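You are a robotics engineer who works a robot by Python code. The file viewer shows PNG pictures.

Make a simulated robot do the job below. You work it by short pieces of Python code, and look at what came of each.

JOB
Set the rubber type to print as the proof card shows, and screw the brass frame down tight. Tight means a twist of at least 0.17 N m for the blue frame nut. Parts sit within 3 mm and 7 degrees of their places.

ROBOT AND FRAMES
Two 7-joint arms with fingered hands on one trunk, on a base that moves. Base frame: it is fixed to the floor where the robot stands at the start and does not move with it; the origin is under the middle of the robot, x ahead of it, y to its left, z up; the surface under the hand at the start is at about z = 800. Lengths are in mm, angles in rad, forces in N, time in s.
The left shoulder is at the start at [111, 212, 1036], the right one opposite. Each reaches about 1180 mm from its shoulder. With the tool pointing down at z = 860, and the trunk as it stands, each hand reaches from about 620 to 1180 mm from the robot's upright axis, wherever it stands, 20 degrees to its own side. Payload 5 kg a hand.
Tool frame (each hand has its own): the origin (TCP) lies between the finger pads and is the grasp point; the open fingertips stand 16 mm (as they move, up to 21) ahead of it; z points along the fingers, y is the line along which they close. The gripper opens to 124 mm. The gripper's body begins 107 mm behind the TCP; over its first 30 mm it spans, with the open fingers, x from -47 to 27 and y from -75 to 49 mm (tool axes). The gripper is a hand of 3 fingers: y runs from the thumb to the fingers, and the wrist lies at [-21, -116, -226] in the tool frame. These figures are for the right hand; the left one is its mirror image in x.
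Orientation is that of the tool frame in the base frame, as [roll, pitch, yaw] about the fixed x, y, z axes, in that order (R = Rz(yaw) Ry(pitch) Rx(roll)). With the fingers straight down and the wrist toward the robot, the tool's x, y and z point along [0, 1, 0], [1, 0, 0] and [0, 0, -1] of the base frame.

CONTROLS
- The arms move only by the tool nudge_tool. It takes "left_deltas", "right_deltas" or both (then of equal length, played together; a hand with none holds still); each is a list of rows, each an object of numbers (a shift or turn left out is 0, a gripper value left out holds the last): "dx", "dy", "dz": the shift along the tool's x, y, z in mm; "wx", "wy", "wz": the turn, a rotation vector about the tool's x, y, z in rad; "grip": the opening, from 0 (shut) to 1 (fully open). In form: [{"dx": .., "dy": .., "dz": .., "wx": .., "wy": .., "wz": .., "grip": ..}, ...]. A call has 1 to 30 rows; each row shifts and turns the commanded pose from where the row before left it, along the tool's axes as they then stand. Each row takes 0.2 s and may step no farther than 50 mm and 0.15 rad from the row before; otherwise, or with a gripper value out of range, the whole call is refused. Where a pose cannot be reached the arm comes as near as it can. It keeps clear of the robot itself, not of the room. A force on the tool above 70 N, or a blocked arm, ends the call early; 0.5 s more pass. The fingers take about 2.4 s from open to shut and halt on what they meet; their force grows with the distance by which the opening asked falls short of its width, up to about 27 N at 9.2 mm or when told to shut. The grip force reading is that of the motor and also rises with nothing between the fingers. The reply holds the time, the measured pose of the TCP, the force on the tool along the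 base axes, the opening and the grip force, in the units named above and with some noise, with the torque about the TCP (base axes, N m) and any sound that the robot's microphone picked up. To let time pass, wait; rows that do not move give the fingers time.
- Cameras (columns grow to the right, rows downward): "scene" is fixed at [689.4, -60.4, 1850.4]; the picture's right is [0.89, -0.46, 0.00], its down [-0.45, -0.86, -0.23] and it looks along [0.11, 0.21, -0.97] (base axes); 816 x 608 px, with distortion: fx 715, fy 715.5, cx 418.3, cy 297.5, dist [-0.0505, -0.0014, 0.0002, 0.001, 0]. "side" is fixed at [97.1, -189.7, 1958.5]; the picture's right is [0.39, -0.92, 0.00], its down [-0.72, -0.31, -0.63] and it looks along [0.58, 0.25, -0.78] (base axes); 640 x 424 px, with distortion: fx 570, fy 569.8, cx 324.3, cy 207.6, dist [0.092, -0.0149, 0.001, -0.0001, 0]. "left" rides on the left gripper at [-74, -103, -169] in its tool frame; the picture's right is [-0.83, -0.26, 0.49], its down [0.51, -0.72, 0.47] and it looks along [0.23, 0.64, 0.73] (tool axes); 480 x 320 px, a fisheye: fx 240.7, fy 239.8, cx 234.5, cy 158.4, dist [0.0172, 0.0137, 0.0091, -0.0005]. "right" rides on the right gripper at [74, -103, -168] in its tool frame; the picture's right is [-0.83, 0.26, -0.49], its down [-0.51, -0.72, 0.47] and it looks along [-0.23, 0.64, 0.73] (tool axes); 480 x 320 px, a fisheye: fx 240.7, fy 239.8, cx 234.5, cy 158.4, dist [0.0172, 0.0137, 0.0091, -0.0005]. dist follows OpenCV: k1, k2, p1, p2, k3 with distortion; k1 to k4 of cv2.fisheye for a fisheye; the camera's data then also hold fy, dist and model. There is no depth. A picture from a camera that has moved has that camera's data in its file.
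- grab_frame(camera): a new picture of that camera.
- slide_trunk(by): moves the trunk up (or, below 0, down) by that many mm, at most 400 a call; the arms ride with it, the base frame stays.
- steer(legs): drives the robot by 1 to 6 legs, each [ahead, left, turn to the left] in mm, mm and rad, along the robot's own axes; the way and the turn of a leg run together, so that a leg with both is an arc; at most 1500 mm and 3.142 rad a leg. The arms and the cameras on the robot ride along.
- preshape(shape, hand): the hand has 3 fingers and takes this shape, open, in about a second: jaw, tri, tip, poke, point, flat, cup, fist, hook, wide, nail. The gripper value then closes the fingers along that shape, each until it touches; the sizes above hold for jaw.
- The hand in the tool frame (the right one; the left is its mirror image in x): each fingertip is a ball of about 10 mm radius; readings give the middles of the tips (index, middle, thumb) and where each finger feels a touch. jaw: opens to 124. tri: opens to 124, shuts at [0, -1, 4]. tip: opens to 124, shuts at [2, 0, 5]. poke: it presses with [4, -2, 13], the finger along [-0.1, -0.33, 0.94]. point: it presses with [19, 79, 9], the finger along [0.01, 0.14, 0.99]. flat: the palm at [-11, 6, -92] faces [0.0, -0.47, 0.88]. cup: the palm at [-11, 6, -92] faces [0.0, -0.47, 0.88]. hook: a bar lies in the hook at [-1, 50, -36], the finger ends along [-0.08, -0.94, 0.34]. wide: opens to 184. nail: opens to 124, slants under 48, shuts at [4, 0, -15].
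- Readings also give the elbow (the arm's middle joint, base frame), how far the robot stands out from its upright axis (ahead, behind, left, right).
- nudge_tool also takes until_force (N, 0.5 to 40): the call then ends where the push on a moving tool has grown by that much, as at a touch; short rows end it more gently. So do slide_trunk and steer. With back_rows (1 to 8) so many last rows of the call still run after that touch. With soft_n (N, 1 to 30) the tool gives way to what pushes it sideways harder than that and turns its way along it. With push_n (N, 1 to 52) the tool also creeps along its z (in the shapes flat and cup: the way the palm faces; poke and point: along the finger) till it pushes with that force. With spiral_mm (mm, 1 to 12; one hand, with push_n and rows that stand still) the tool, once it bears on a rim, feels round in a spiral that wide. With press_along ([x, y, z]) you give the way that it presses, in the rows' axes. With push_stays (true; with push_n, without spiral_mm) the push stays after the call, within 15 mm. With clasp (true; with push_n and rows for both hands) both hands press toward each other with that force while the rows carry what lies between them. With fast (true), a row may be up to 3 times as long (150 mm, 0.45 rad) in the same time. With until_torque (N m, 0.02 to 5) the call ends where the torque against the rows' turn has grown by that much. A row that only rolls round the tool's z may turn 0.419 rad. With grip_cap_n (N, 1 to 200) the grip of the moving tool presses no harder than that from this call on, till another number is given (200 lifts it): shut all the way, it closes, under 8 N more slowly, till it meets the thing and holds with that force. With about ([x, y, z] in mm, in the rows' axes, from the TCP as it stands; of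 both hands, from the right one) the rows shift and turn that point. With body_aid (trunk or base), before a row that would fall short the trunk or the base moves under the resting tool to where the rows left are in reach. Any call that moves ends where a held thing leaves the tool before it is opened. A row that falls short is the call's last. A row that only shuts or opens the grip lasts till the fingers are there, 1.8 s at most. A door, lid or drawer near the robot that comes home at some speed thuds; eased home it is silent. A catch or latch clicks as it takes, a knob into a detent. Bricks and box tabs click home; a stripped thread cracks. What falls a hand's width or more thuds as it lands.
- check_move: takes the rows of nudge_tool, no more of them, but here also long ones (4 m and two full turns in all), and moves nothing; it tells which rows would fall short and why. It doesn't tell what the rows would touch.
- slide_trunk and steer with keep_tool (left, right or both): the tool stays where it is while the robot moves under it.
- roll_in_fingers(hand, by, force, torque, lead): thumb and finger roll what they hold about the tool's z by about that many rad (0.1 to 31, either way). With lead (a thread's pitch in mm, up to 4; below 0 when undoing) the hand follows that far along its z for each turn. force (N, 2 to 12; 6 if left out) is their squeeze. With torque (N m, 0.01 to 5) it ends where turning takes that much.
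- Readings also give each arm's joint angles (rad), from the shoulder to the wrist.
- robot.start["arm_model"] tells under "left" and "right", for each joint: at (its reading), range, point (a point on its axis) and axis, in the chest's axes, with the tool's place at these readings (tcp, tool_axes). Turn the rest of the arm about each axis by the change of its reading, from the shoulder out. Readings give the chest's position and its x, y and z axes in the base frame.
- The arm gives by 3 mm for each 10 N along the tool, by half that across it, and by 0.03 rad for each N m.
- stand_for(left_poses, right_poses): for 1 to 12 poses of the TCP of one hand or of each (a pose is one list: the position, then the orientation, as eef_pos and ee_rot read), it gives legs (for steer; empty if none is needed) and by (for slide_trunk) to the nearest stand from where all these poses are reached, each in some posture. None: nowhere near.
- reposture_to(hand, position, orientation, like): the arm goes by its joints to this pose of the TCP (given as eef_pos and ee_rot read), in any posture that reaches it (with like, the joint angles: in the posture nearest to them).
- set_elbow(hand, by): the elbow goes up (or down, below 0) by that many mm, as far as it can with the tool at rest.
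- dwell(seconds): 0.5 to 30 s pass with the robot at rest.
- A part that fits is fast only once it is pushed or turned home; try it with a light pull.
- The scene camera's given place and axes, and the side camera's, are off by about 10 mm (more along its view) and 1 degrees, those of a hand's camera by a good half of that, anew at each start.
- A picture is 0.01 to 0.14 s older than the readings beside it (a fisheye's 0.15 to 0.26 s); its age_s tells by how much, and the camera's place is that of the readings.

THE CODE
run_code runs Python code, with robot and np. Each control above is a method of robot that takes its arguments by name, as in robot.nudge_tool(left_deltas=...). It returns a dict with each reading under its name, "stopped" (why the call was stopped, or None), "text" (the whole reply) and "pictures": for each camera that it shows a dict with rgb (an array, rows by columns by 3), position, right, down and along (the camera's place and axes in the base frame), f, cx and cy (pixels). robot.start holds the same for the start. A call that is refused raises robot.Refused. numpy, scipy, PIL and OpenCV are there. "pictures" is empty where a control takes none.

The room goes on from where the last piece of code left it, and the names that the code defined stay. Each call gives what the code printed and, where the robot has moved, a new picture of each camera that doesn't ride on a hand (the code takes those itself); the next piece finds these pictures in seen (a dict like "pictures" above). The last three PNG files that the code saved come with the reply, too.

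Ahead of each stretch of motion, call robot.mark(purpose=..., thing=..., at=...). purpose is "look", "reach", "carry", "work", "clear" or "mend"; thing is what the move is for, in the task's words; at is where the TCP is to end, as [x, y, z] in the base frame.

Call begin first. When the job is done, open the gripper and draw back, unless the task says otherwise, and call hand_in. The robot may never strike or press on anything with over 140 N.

Request:
begin()

```text
The code runs in /workdir/runs/start0.
t: 0.0
left_eef_pos: [547.2, 386.5, 1072.0]
left_ee_rot: [3.139, 0.0, 1.57]
left_contact_force: [-1.6, 0.0, 0.4]
left_torque: [-0.01, -0.03, -0.04]
left_finger_gap: 123.4
left_finger_force: 0.0
left_shape: jaw
left_fingertips: [[-10.1, 71.3, 3.9], [16.5, 71.3, 5.4], [-0.7, -71.9, 1.4]]
left_joint angles: [1.688, 1.288, -0.185, 2.26, 1.485, -1.887, 0.754]
left_elbow: [247.7, 670.8, 990.0]
right_eef_pos: [628.8, -190.8, 1093.7]
right_ee_rot: [3.141, 0.0, 1.57]
right_contact_force: [-0.5, -0.2, 0.5]
right_torque: [-0.01, -0.02, 0.0]
right_finger_gap: 123.5
right_finger_force: 0.0
right_shape: jaw
right_fingertips: [[8.4, 70.4, 4.1], [-16.4, 72.1, 5.6], [0.4, -71.7, 2.2]]
right_joint angles: [2.196, 0.846, -0.764, 2.176, -1.819, 2.009, -2.053]
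right_elbow: [446.1, -555.6, 1041.9]
trunk travel left (down, up): [-225.0, 338.0]
robot x, y, heading: [-0.4, 0.5, 0.002]
stands out: [724.0, 302.0, 762.0, 646.0]
chest position: [95.0, -0.4, 1048.6]
chest axes: [[0.7808, 0.0, -0.6248], [0.0, 1.0, 0.0], [0.6248, 0.0, 0.7808]]
at 0 s; pictures: scene, side
```

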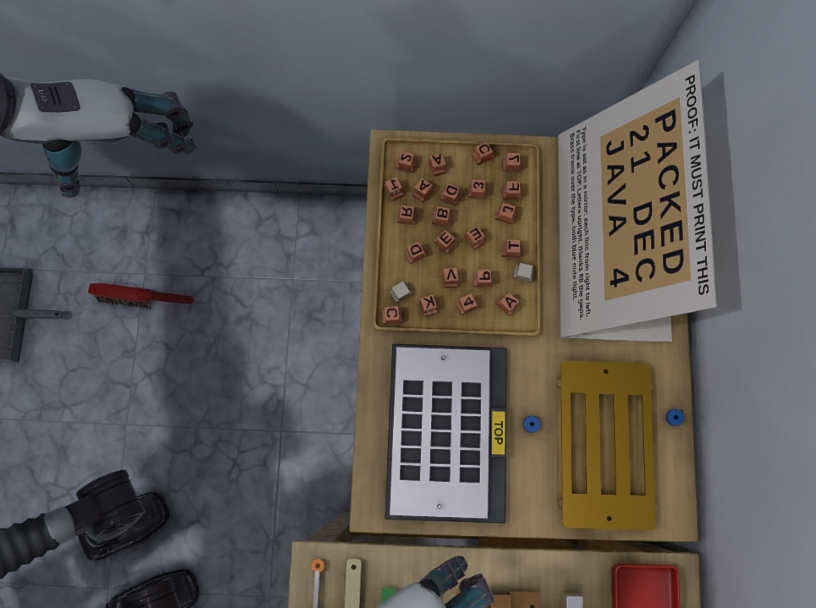

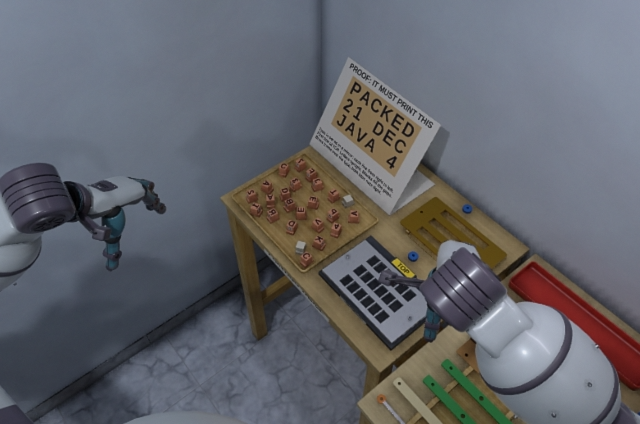

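```python
import cv2, numpy as np
from PIL import Image
print(robot.start.keys())
P=robot.start['pictures']
for k,v in P.items():
    print(k,{a:(b if a!='rgb' else b.shape) for a,b in v.items()})
def save(name,rgb,box=None,s=1,rot=None):
    im=rgb if box is None else rgb[box[1]:box[3],box[0]:box[2]]
    im=cv2.resize(im,None,fx=s,fy=s,interpolation=cv2.INTER_CUBIC)
    if rot is not None: im=np.rot90(im,rot)
    Image.fromarray(np.ascontiguousarray(im)).save(name)
sc=P['scene']['rgb']
save('a.png',sc,(360,120,560,345),5,1)
save('b.png',sc,(545,50,730,345),4,1)
save('c.png',sc,(370,335,710,545),4,1)
print(robot.start['arm_model'])
```

```text
dict_keys(['stopped', 'text', 't', 'left_eef_pos', 'left_ee_rot', 'left_contact_force', 'left_torque', 'left_finger_gap', 'left_finger_force', 'left_shape', 'left_fingertips', 'left_joint angles', 'left_elbow', 'right_eef_pos', 'right_ee_rot', 'right_contact_force', 'right_torque', 'right_finger_gap', 'right_finger_force', 'right_shape', 'right_fingertips', 'right_joint angles', 'right_elbow', 'trunk travel left (down, up)', 'robot x, y, heading', 'stands out', 'chest position', 'chest axes', 'pictures', 'arm_model'])
scene {'position': array([ 689.4,  -60.4, 1850.4]), 'right': array([ 0.8855, -0.4647,  0.    ]), 'down': array([-0.4517, -0.8609, -0.2342]), 'along': array([ 0.1088,  0.2074, -0.9722]), 'f': 715.0, 'cx': 418.3, 'cy': 297.5, 'fy': 715.5, 'dist': array([-0.0505, -0.0014,  0.0002,  0.001 ,  0.    ]), 'model': 'radial', 'age_s': 0.111, 'rgb': (608, 816, 3)}
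right {'position': array([ 526.4, -117.8, 1263.4]), 'right': array([ 0.2624, -0.8302,  0.4917]), 'down': array([-0.7219, -0.5071, -0.4708]), 'along': array([ 0.6403, -0.2315, -0.7324]), 'f': 240.7, 'cx': 234.5, 'cy': 158.4, 'fy': 239.8, 'dist': array([ 0.0172,  0.0137,  0.0091, -0.0005]), 'model': 'fisheye', 'age_s': 0.239, 'rgb': (320, 480, 3)}
left {'position': array([ 445.1,  311.6, 1241.5]), 'right': array([-0.2613, -0.8308, -0.4913]), 'down': array([-0.7215,  0.5062, -0.4724]), 'along': array([ 0.6413,  0.2311, -0.7317]), 'f': 240.7, 'cx': 234.5, 'cy': 158.4, 'fy': 239.8, 'dist': array([ 0.0172,  0.0137,  0.0091, -0.0005]), 'model': 'fisheye', 'age_s': 0.207, 'rgb': (320, 480, 3)}
side {'position': array([  97.1, -189.7, 1958.5]), 'right': array([ 0.3925, -0.9198,  0.    ]), 'down': array([-0.7167, -0.3058, -0.6267]), 'along': array([ 0.5764,  0.246 , -0.7793]), 'f': 570.0, 'cx': 324.3, 'cy': 207.6, 'fy': 569.8, 'dist': array([ 0.092 , -0.0149,  0.001 , -0.0001,  0.    ]), 'model': 'radial', 'age_s': 0.097, 'rgb': (424, 640, 3)}
{'left': {'at': [1.68704, 1.2884, -0.18483, 2.26055, 1.48545, -1.88618, 0.75433], 'range': [[-1.15192, 2.96706], [-0.40143, 2.56563], [-2.56563, 2.56563], [0.03491, 2.51327], [-2.86234, 2.86234], [-2.00713, 2.00713], [-3.00197, 3.00197]], 'point': [[20.0, 127.9, 0.0], [20.0, 211.7, 0.0], [59.7, 349.6, 4.6], [154.6, 669.3, 51.2], [145.4, 602.8, 180.7], [106.8, 407.4, 405.4], [160.1, 407.4, 391.8]], 'axis': [[0.0, -1.0, 0.0], [-0.116, 0.0, 0.9933], [-0.2767, -0.9604, -0.0323], [0.959, -0.2738, -0.0731], [0.1288, 0.6507, -0.7483], [-0.1699, -0.729, -0.6631], [-0.9688, 0.0002, 0.248]], 'slides': [False, False, False, False, False, False, False], 'tcp': [338.0, 386.0, 301.6], 'tool_axes': [[0.0001, 1.0, -0.0003], [0.7811, 0.0001, 0.6244], [0.6244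, -0.0003, -0.7811]]}, 'right': {'at': [2.19615, 0.84701, -0.76376, 2.17608, -1.81951, 2.00887, -2.05163], 'range': [[-1.15192, 2.96706], [-0.40143, 2.56563], [-2.56563, 2.56563], [0.03491, 2.51327], [-2.86234, 2.86234], [-2.00713, 2.00713], [-3.00197, 3.00197]], 'point': [[20.0, -128.0, 0.0], [20.0, -211.7, 0.0], [97.1, -319.3, 55.6], [276.8, -553.8, 217.4], [249.1, -453.1, 319.1], [156.7, -211.9, 472.4], [210.0, -211.9, 458.8]], 'axis': [[0.0, -1.0, 0.0], [0.5853, 0.0, -0.8108], [0.5369, -0.7493, 0.3876], [-0.8436, -0.4783, 0.244], [-0.3076, 0.803, 0.5105], [-0.2189, 0.4624, -0.8592], [0.969, -0.0001, -0.247]], 'slides': [False, False, False, False, False, False, False], 'tcp': [388.1, -190.6, 368.8], 'tool_axes': [[0.0, 1.0, -0.0002], [0.7804, 0.0001, 0.6253], [0.6253, -0.0002, -0.7804]]}}
at 0 s; pictures: a.png, b.png, c.png
```

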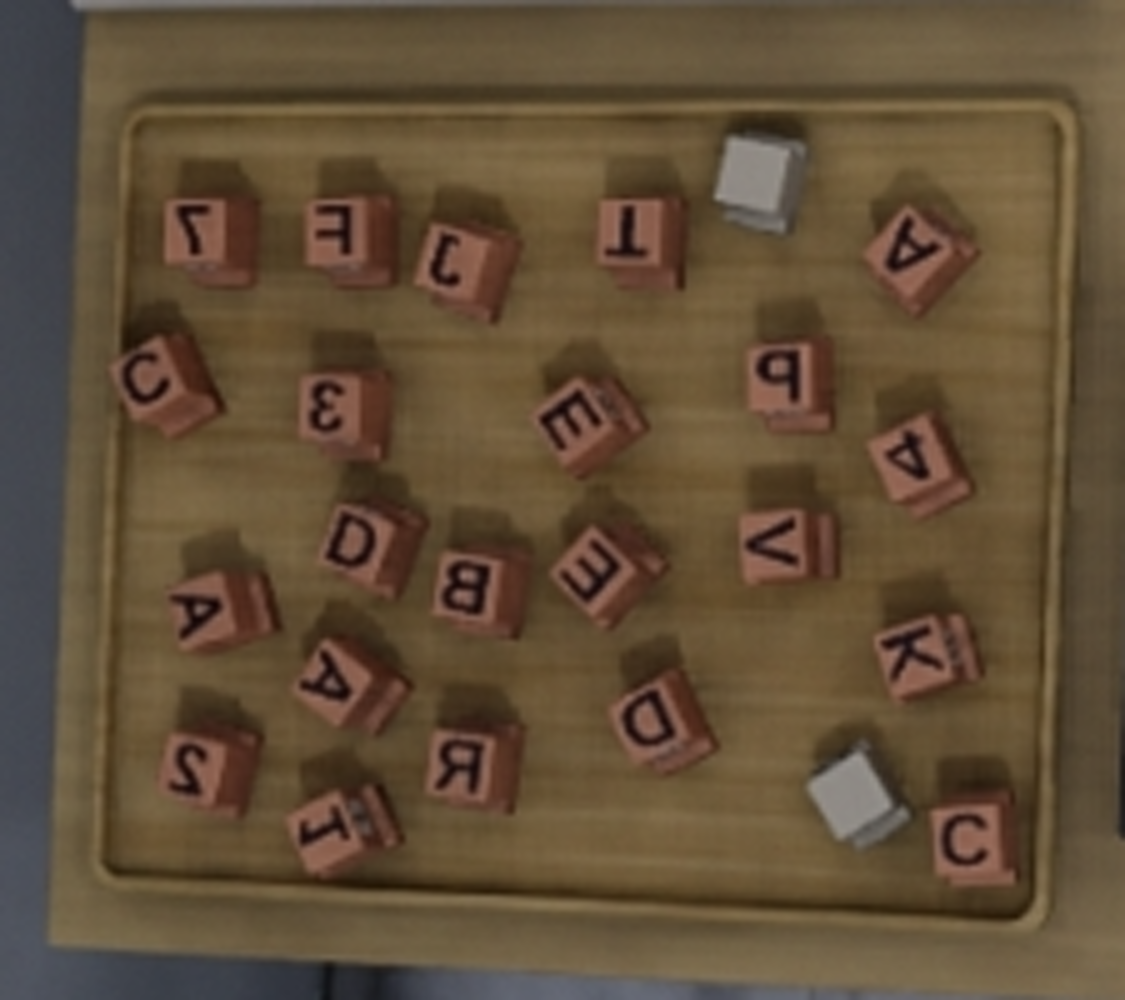

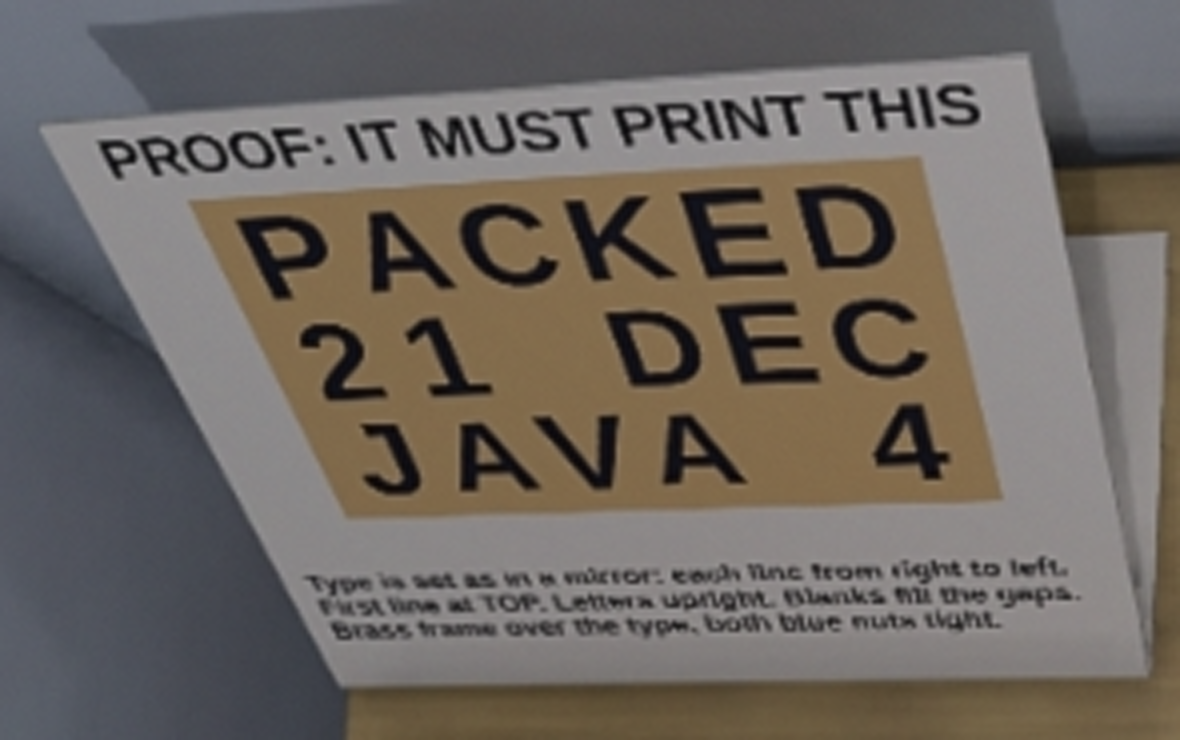

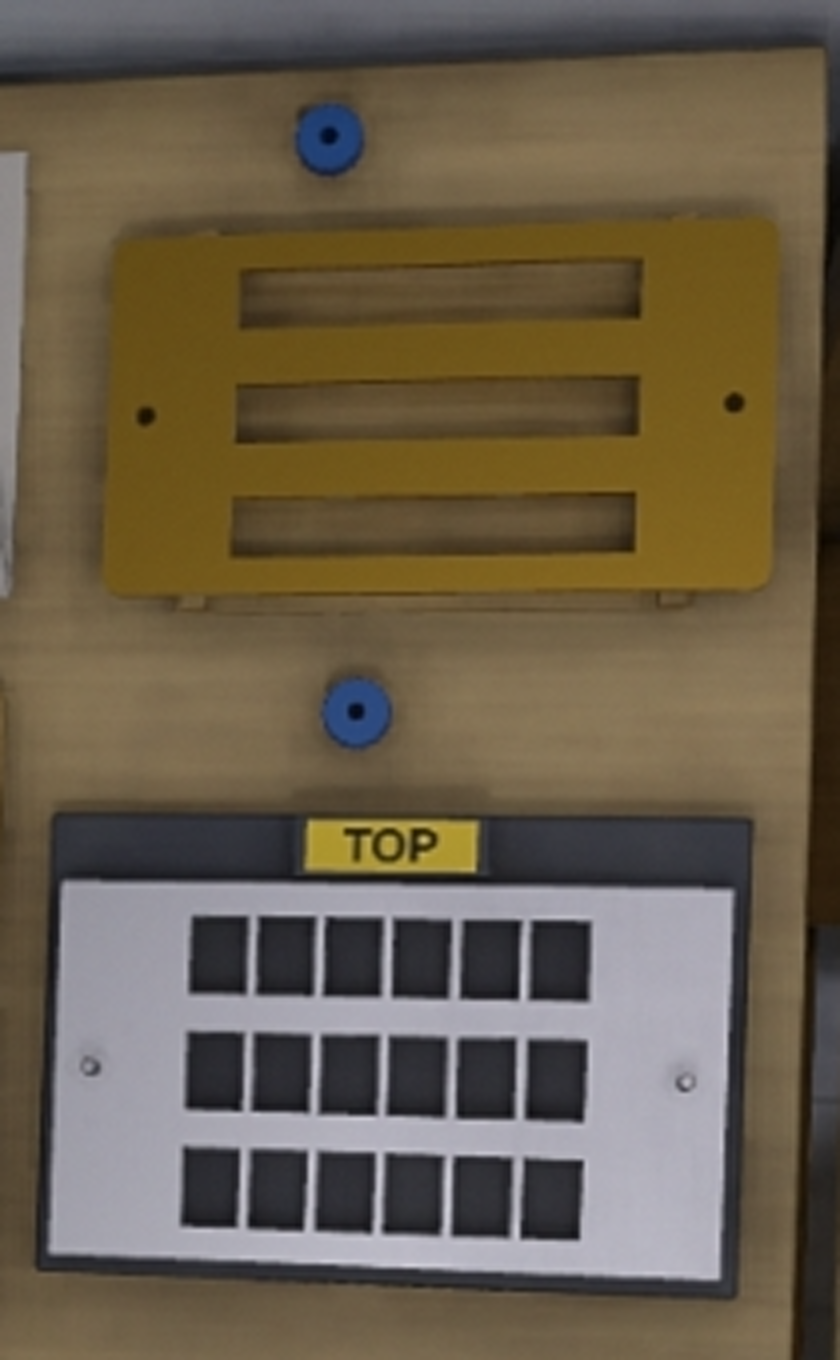

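```python
def grab(cam,n=1):
    acc=None
    for i in range(n):
        r=robot.grab_frame(camera=cam)
        p=r['pictures'][cam]
        acc=p['rgb'].astype(np.float32) if acc is None else acc+p['rgb']
    p=dict(p); p['rgbf']=acc/n; p['rgb']=np.clip(acc/n+0.5,0,255).astype(np.uint8)
    return p
S0=grab('scene',12); D0=grab('side',12); R0=grab('right',6); L0=grab('left',6)
save('a.png',R0['rgb'],None,3)
save('b.png',L0['rgb'],None,3)
save('c.png',D0['rgb'],(210,130,540,370),4)
r=robot.grab_frame(camera='scene'); print(r['text'])
```

```text
taken
at 0 s; pictures: a.png, b.png, c.png
```

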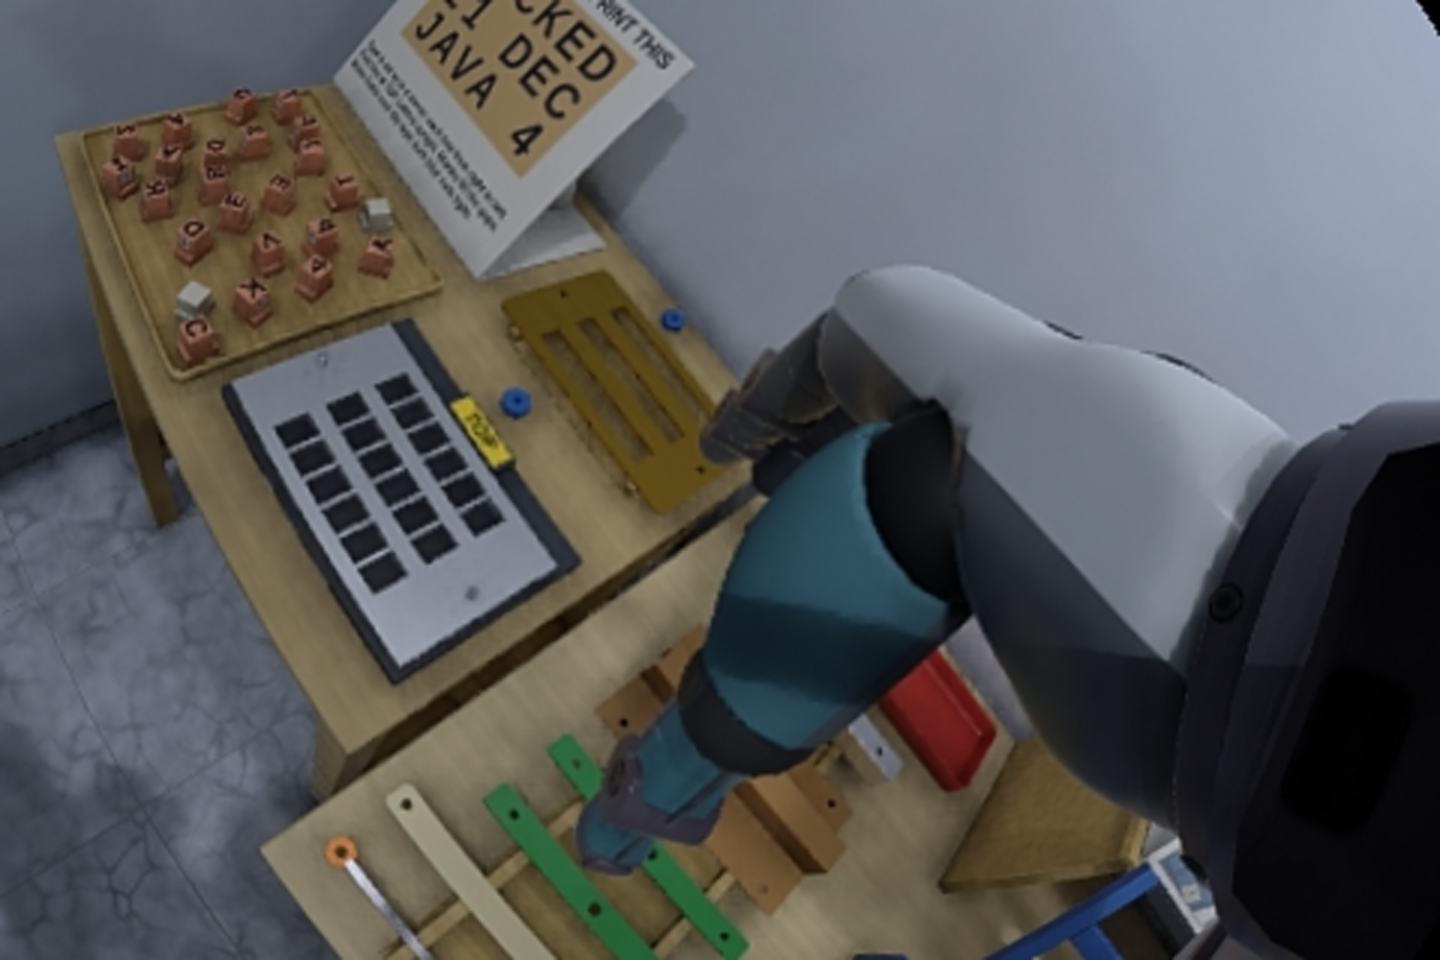

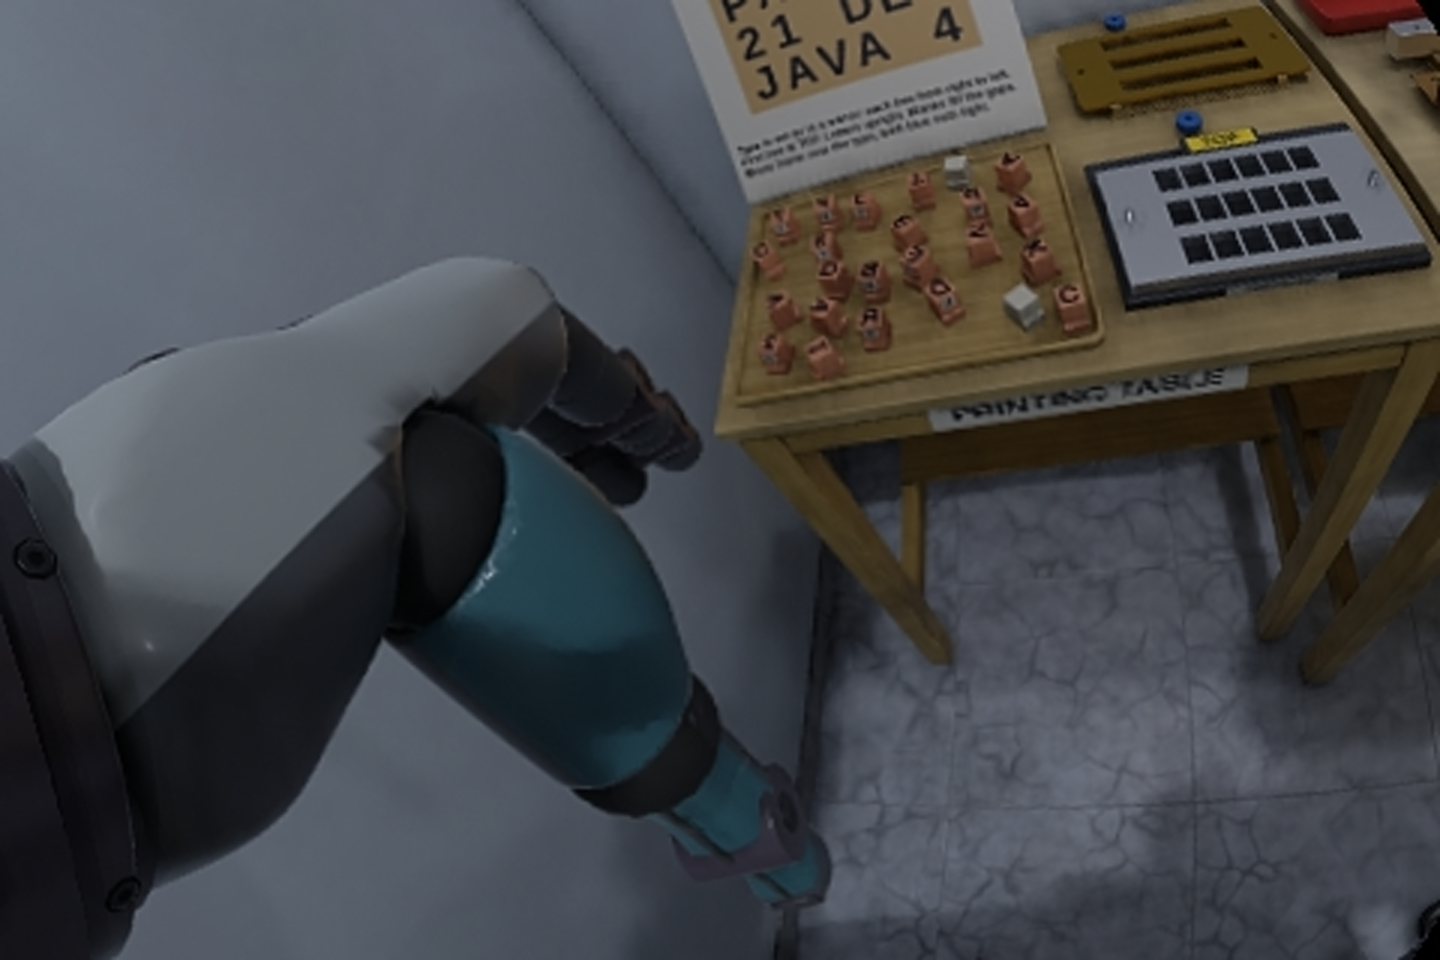

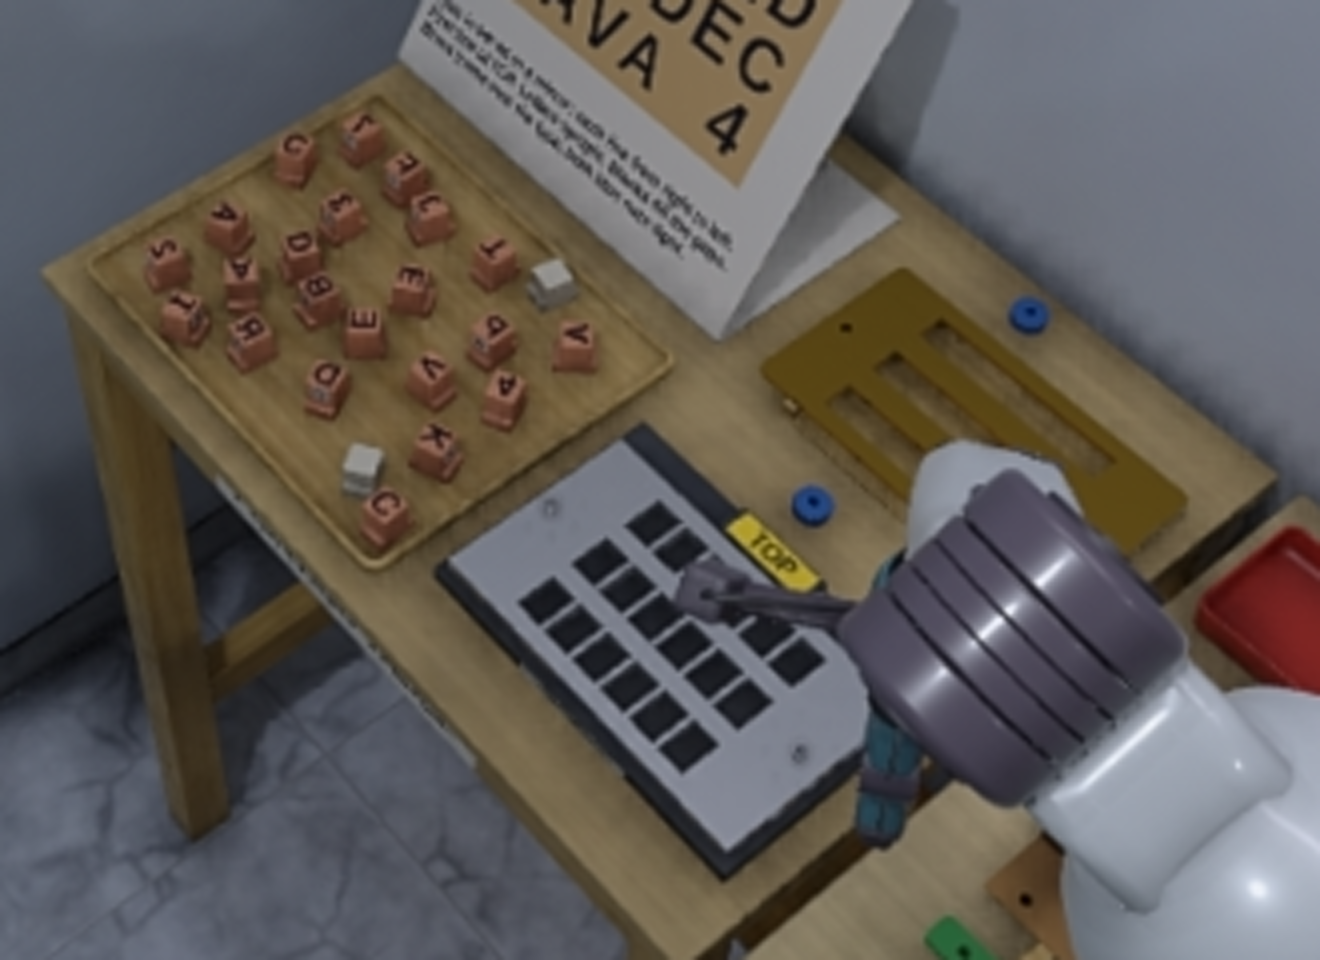

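```python
from scipy.spatial.transform import Rotation as Rot
from scipy.optimize import least_squares
def camR(p):
    R=np.array([p['right'],p['down'],p['along']],float).T
    U,_,Vt=np.linalg.svd(R); return U@Vt
def Kmat(p): return np.array([[p['f'],0,p['cx']],[0,p['fy'],p['cy']],[0,0,1.]])
def proj(p,X):
    X=np.atleast_2d(np.array(X,float))
    Xc=(X-p['position'])@camR(p)
    d=p['dist']
    if p['model']=='fisheye':
        r=np.hypot(Xc[:,0],Xc[:,1]); th=np.arctan2(r,Xc[:,2])
        td=th*(1+d[0]*th**2+d[1]*th**4+d[2]*th**6+d[3]*th**8)
        s=td/np.maximum(r,1e-9); x=Xc[:,0]*s; y=Xc[:,1]*s
    else:
        x0=Xc[:,0]/Xc[:,2]; y0=Xc[:,1]/Xc[:,2]; r2=x0*x0+y0*y0
        k=1+d[0]*r2+d[1]*r2**2+d[4]*r2**3
        x=x0*k+2*d[2]*x0*y0+d[3]*(r2+2*x0*x0); y=y0*k+d[2]*(r2+2*y0*y0)+2*d[3]*x0*y0
    return np.c_[p['f']*x+p['cx'],p['fy']*y+p['cy']]
def rays(p,uv):
    uv=np.atleast_2d(np.array(uv,float)); d=p['dist']
    if p['model']=='fisheye':
        x=(uv[:,0]-p['cx'])/p['f']; y=(uv[:,1]-p['cy'])/p['fy']; td=np.hypot(x,y); th=td.copy()
        for i in range(20):
            th=td/(1+d[0]*th**2+d[1]*th**4+d[2]*th**6+d[3]*th**8)
        s=np.sin(th)/np.maximum(td,1e-9); v=np.c_[x*s,y*s,np.cos(th)]
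    else:
        u=cv2.undistortPoints(uv.reshape(-1,1,2),Kmat(p),np.array(d,float)).reshape(-1,2)
        v=np.c_[u,np.ones(len(u))]; v/=np.linalg.norm(v,axis=1)[:,None]
    return v@camR(p).T
def onz(p,uv,z):
    v=rays(p,uv); t=(z-p['position'][2])/v[:,2]; return p['position']+v*t[:,None]
def tri(obs):
    A=np.zeros((3,3)); b=np.zeros(3)
    for p,uv in obs:
        v=rays(p,uv)[0]; M=np.eye(3)-np.outer(v,v); A+=M; b+=M@p['position']
    return np.linalg.solve(A,b)
def ortho(p,c,ang,w,h,z,s=4):
    # top view: up = direction ang, c = centre; w,h in mm
    up=np.array([np.cos(ang),np.sin(ang)]); rt=np.array([np.sin(ang),-np.cos(ang)])
    W,H=int(w*s),int(h*s)
    a,b=np.meshgrid((np.arange(W)-W/2+.5)/s,(H/2-.5-np.arange(H))/s)
    XY=np.array(c)[:2]+a[...,None]*rt+b[...,None]*up
    uv=proj(p,np.c_[XY.reshape(-1,2),np.full(W*H,z)]).astype(np.float32).reshape(H,W,2)
    return cv2.remap(p['rgb'],uv[...,0],uv[...,1],cv2.INTER_CUBIC)
def gain(im,g=1.5): return np.clip(im.astype(np.float32)*g,0,255).astype(np.uint8)
save('a.png',gain(S0['rgb']),(375,230,545,335),8,1)
save('b.png',gain(R0['rgb']),(10,20,160,135),9)
save('c.png',gain(L0['rgb'],1.8),(235,40,380,140),9)
print(onz(S0,[(371,130),(350,532),(698,541),(443.5,357.5),(440,506),(532,424),(675.5,417)],800))
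```

```text
[[ 868.16267273  444.02319141  800.        ]
 [ 563.95006872  -92.17020766  800.        ]
 [ 992.47922565 -333.21615067  800.        ]
 [ 797.56369251   65.41184019  800.        ]
 [ 692.97378326 -119.58494746  800.        ]
 [ 865.41725257  -80.3264713   800.        ]
 [1056.52289173 -170.17585907  800.        ]]
at 0 s; pictures: a.png, b.png, c.png
```

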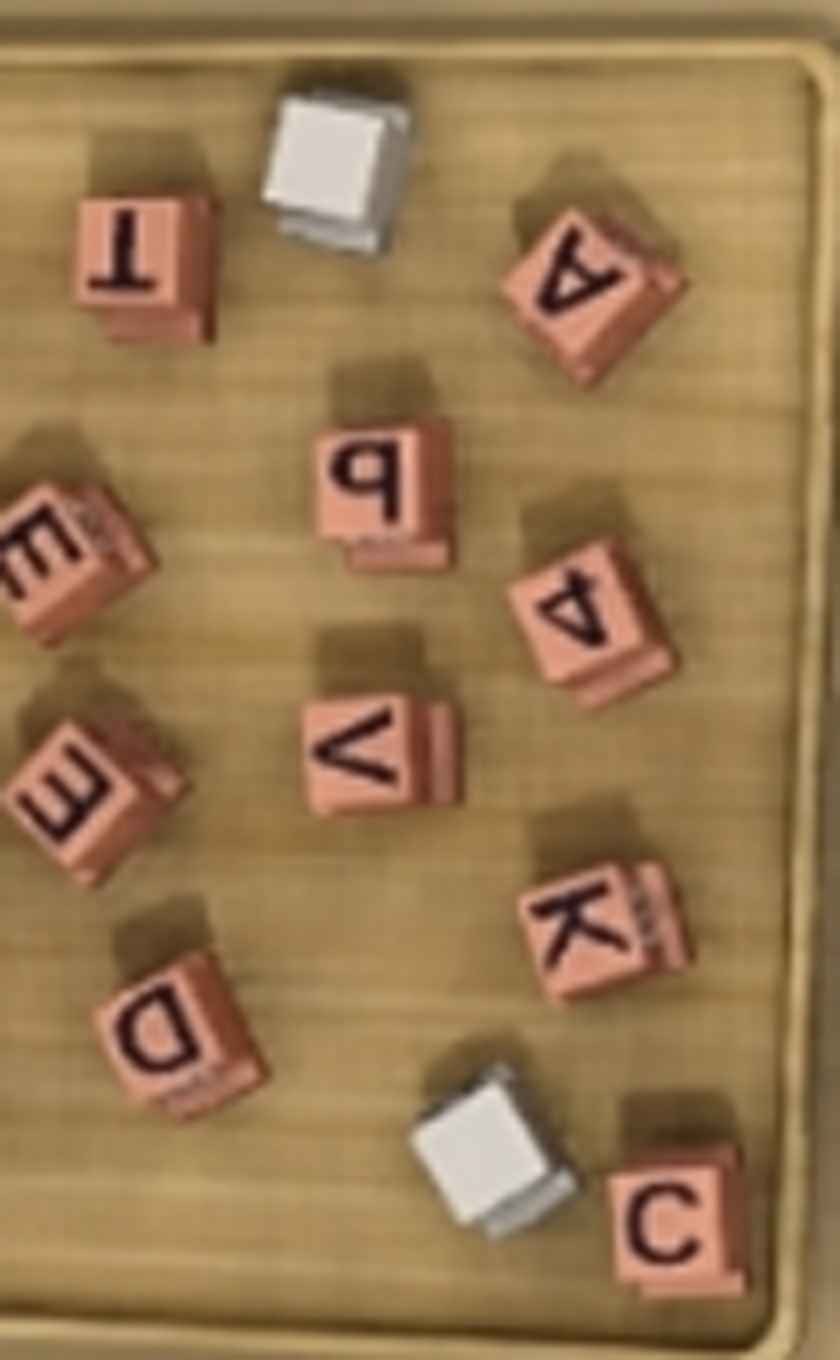

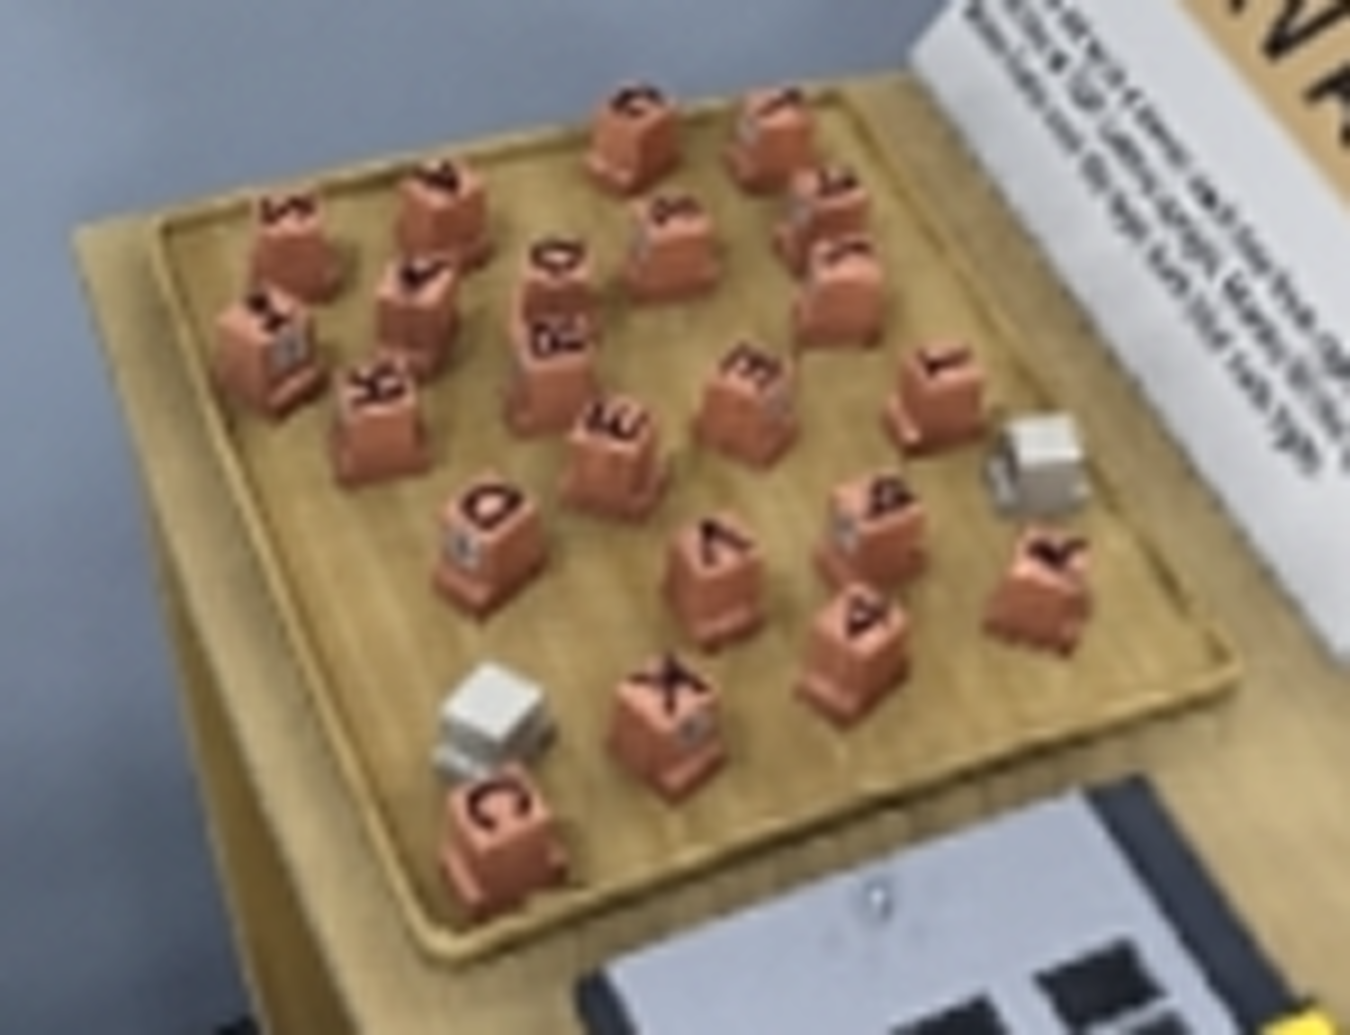

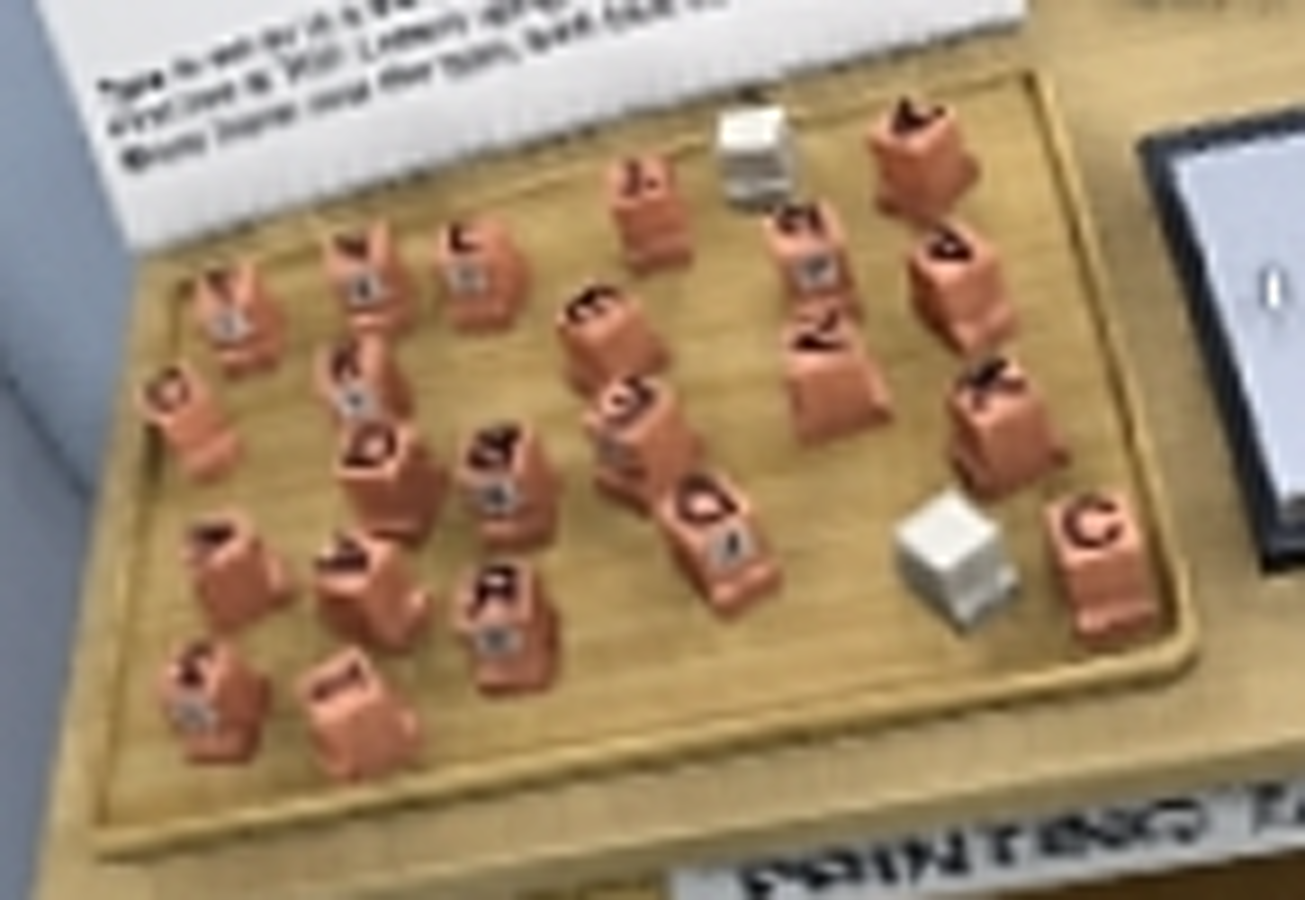

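```python
ANG=np.radians(-29.5)
def grid(im,c,ang,s,step=50):
    return im
ims=[ortho(p,(745,-27),ANG,300,220,815,2.5) for p in (S0,D0,R0,L0)]
Image.fromarray(gain(np.vstack([np.hstack(ims[:2]),np.hstack(ims[2:])]),1.3)).save('a.png')
Image.fromarray(gain(ortho(S0,(870,60),ANG,720,560,800,2),1.3)).save('b.png')
```

```text
at 0 s; pictures: a.png, b.png
```

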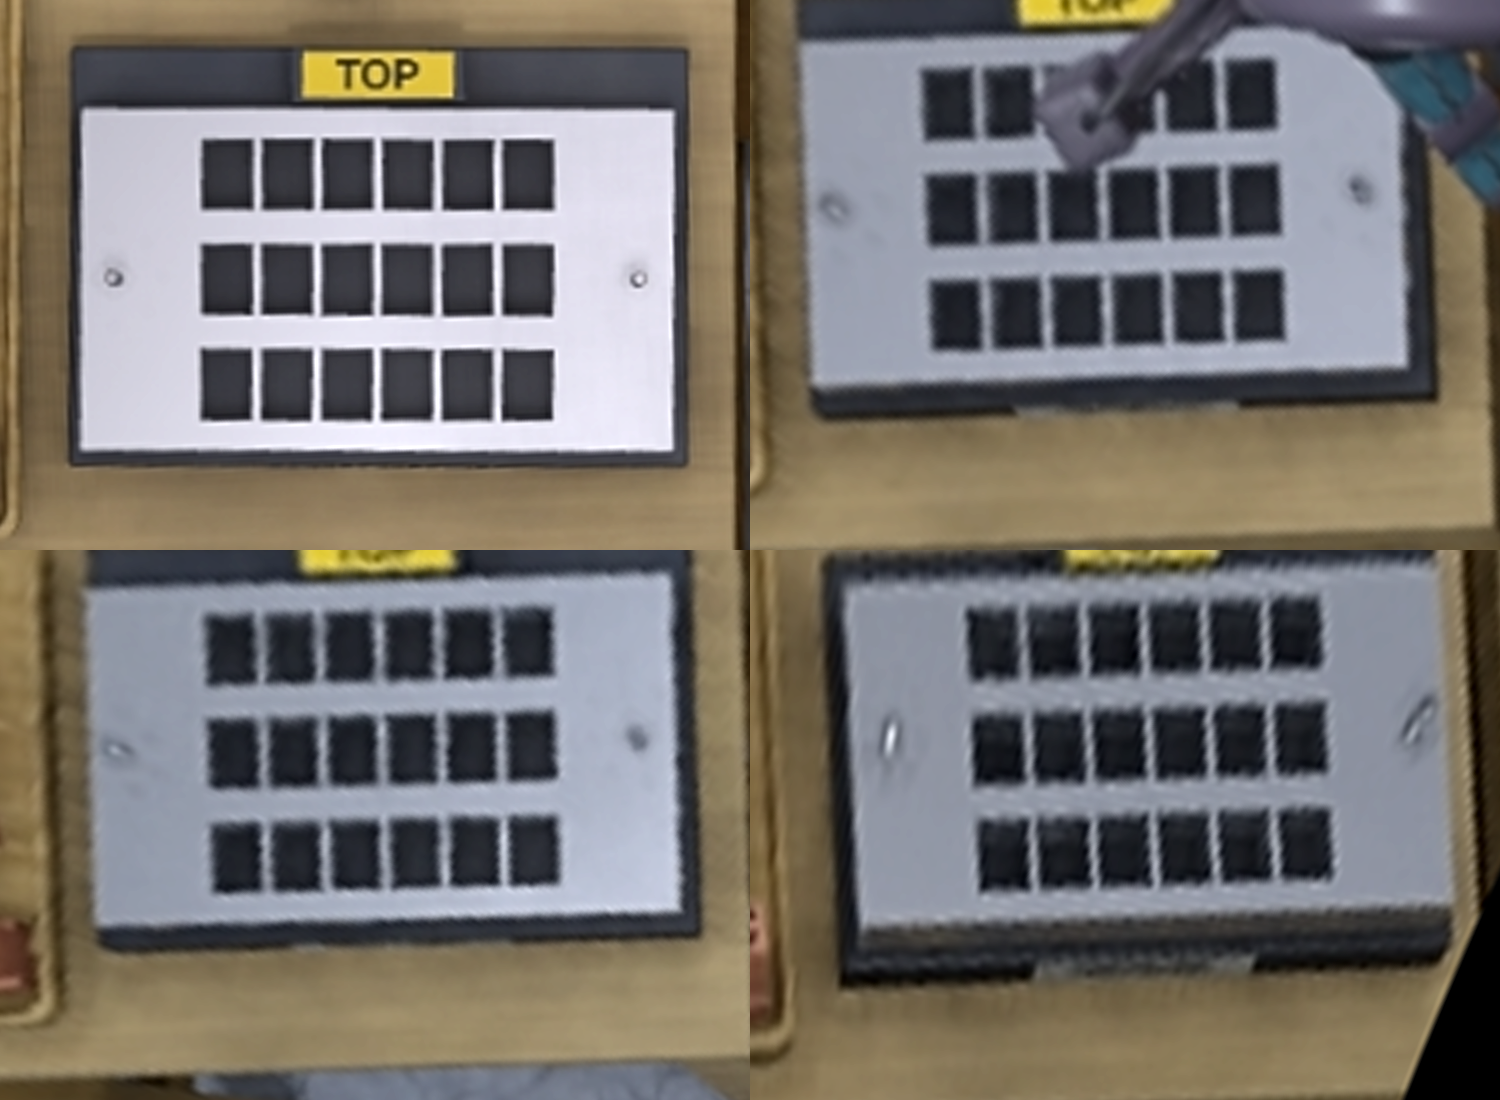

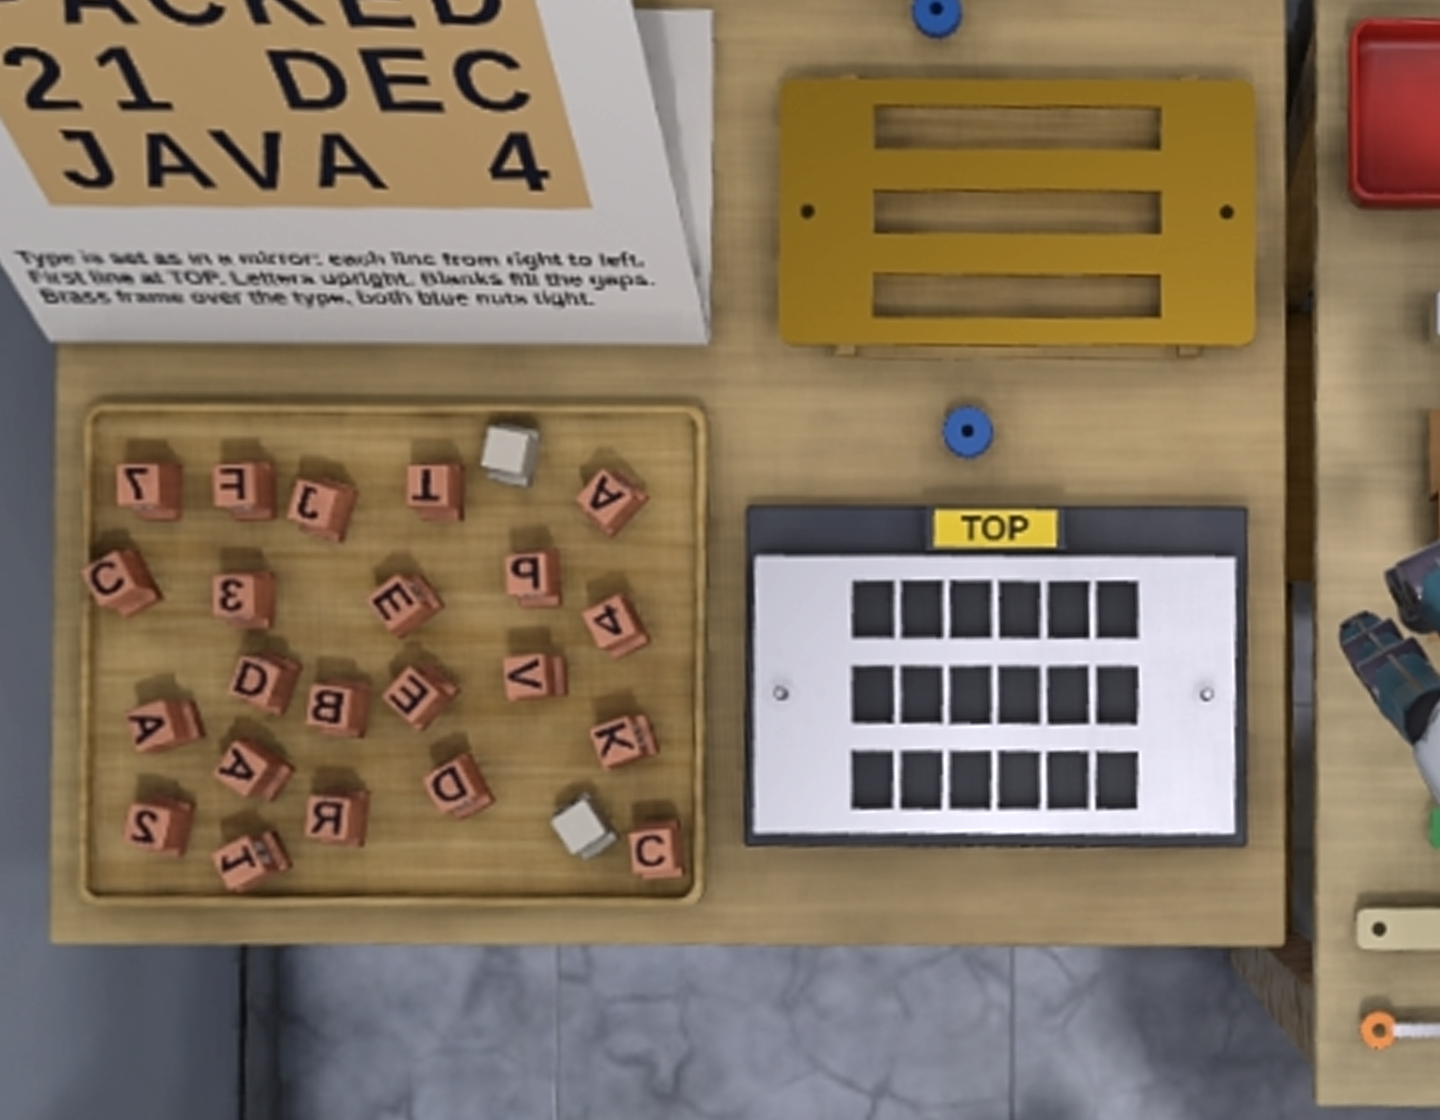

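```python
def o2w(px,c,ang,w,h,z,s):
    px=np.atleast_2d(np.array(px,float)); W,H=int(w*s),int(h*s)
    up=np.array([np.cos(ang),np.sin(ang)]); rt=np.array([np.sin(ang),-np.cos(ang)])
    a=(px[:,0]-W/2+.5)/s; b=(H/2-.5-px[:,1])/s
    return np.c_[np.array(c)[:2]+a[:,None]*rt+b[:,None]*up,np.full(len(px),z)]
def slots_in(p,c=(745,-27),z=815,ang=ANG,s=4,thr=None):
    im=ortho(p,c,ang,300,220,z,s); g=im.astype(np.float32).mean(2)
    hi=np.percentile(g[int(60*s):int(160*s),int(60*s):int(240*s)],80); lo=np.percentile(g[int(60*s):int(160*s),int(80*s):int(220*s)],15)
    m=(g<lo+0.4*(hi-lo)).astype(np.uint8)
    n,lab,st,cen=cv2.connectedComponentsWithStats(m,connectivity=4)
    out=[]
    for i in range(1,n):
        if 430<st[i,4]/s/s<640 and 17<st[i,2]/s<25 and 24<st[i,3]/s<33:
            out.append((cen[i],st[i,4]/s/s))
    return out,(c,ang,300,220,z,s)
OBS={}  # (view, name) -> uv
VIEWS={'S0':('scene',S0),'D0':('side',D0),'R0':('right',R0),'L0':('left',L0)}
first={'S0':(227,174),'D0':(948-750,104),'R0':(230,649-550),'L0':(993-750,643-550)}
for v,(cn,p) in VIEWS.items():
    out,g=slots_in(p)
    k=0
    for cen,a in out:
        d=(cen/4-np.array(first[v])/2.5); j=int(round(d[0]/24.2)); i=int(round(d[1]/42))
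        OBS[v,f's{i}{j}']=proj(p,o2w(cen,*g))[0]; k+=1
    print(v,k,[ (n) for (vv,n) in OBS if vv==v])
# other marks
def fromcrop(x,y,box,s): return np.array([(x+.5)/s-.5+box[0],(y+.5)/s-.5+box[1]])
ims=[ortho(p,(930,-130),ANG,320,300,820,2.3) for p in (S0,D0,R0,L0)]
Image.fromarray(gain(np.vstack([np.hstack(ims[:2]),np.hstack(ims[2:])]),1.5)).save('a.png')
ims=[ortho(p,(890,235),ANG,360,300,828,2.2) for p in (S0,D0,R0,L0)]
Image.fromarray(gain(np.vstack([np.hstack(ims[:2]),np.hstack(ims[2:])]),1.5)).save('b.png')
```

```text
S0 18 ['s01', 's02', 's00', 's05', 's03', 's04', 's10', 's14', 's11', 's12', 's13', 's15', 's20', 's21', 's23', 's22', 's24', 's25']
D0 13 ['s05', 's00', 's15', 's14', 's13', 's11', 's10', 's25', 's24', 's23', 's22', 's21', 's20']
R0 18 ['s05', 's04', 's03', 's02', 's01', 's00', 's15', 's14', 's13', 's12', 's11', 's10', 's25', 's24', 's23', 's22', 's20', 's21']
L0 18 ['s05', 's04', 's03', 's02', 's01', 's00', 's15', 's14', 's13', 's12', 's11', 's10', 's25', 's24', 's23', 's22', 's21', 's20']
at 0 s; pictures: a.png, b.png
```

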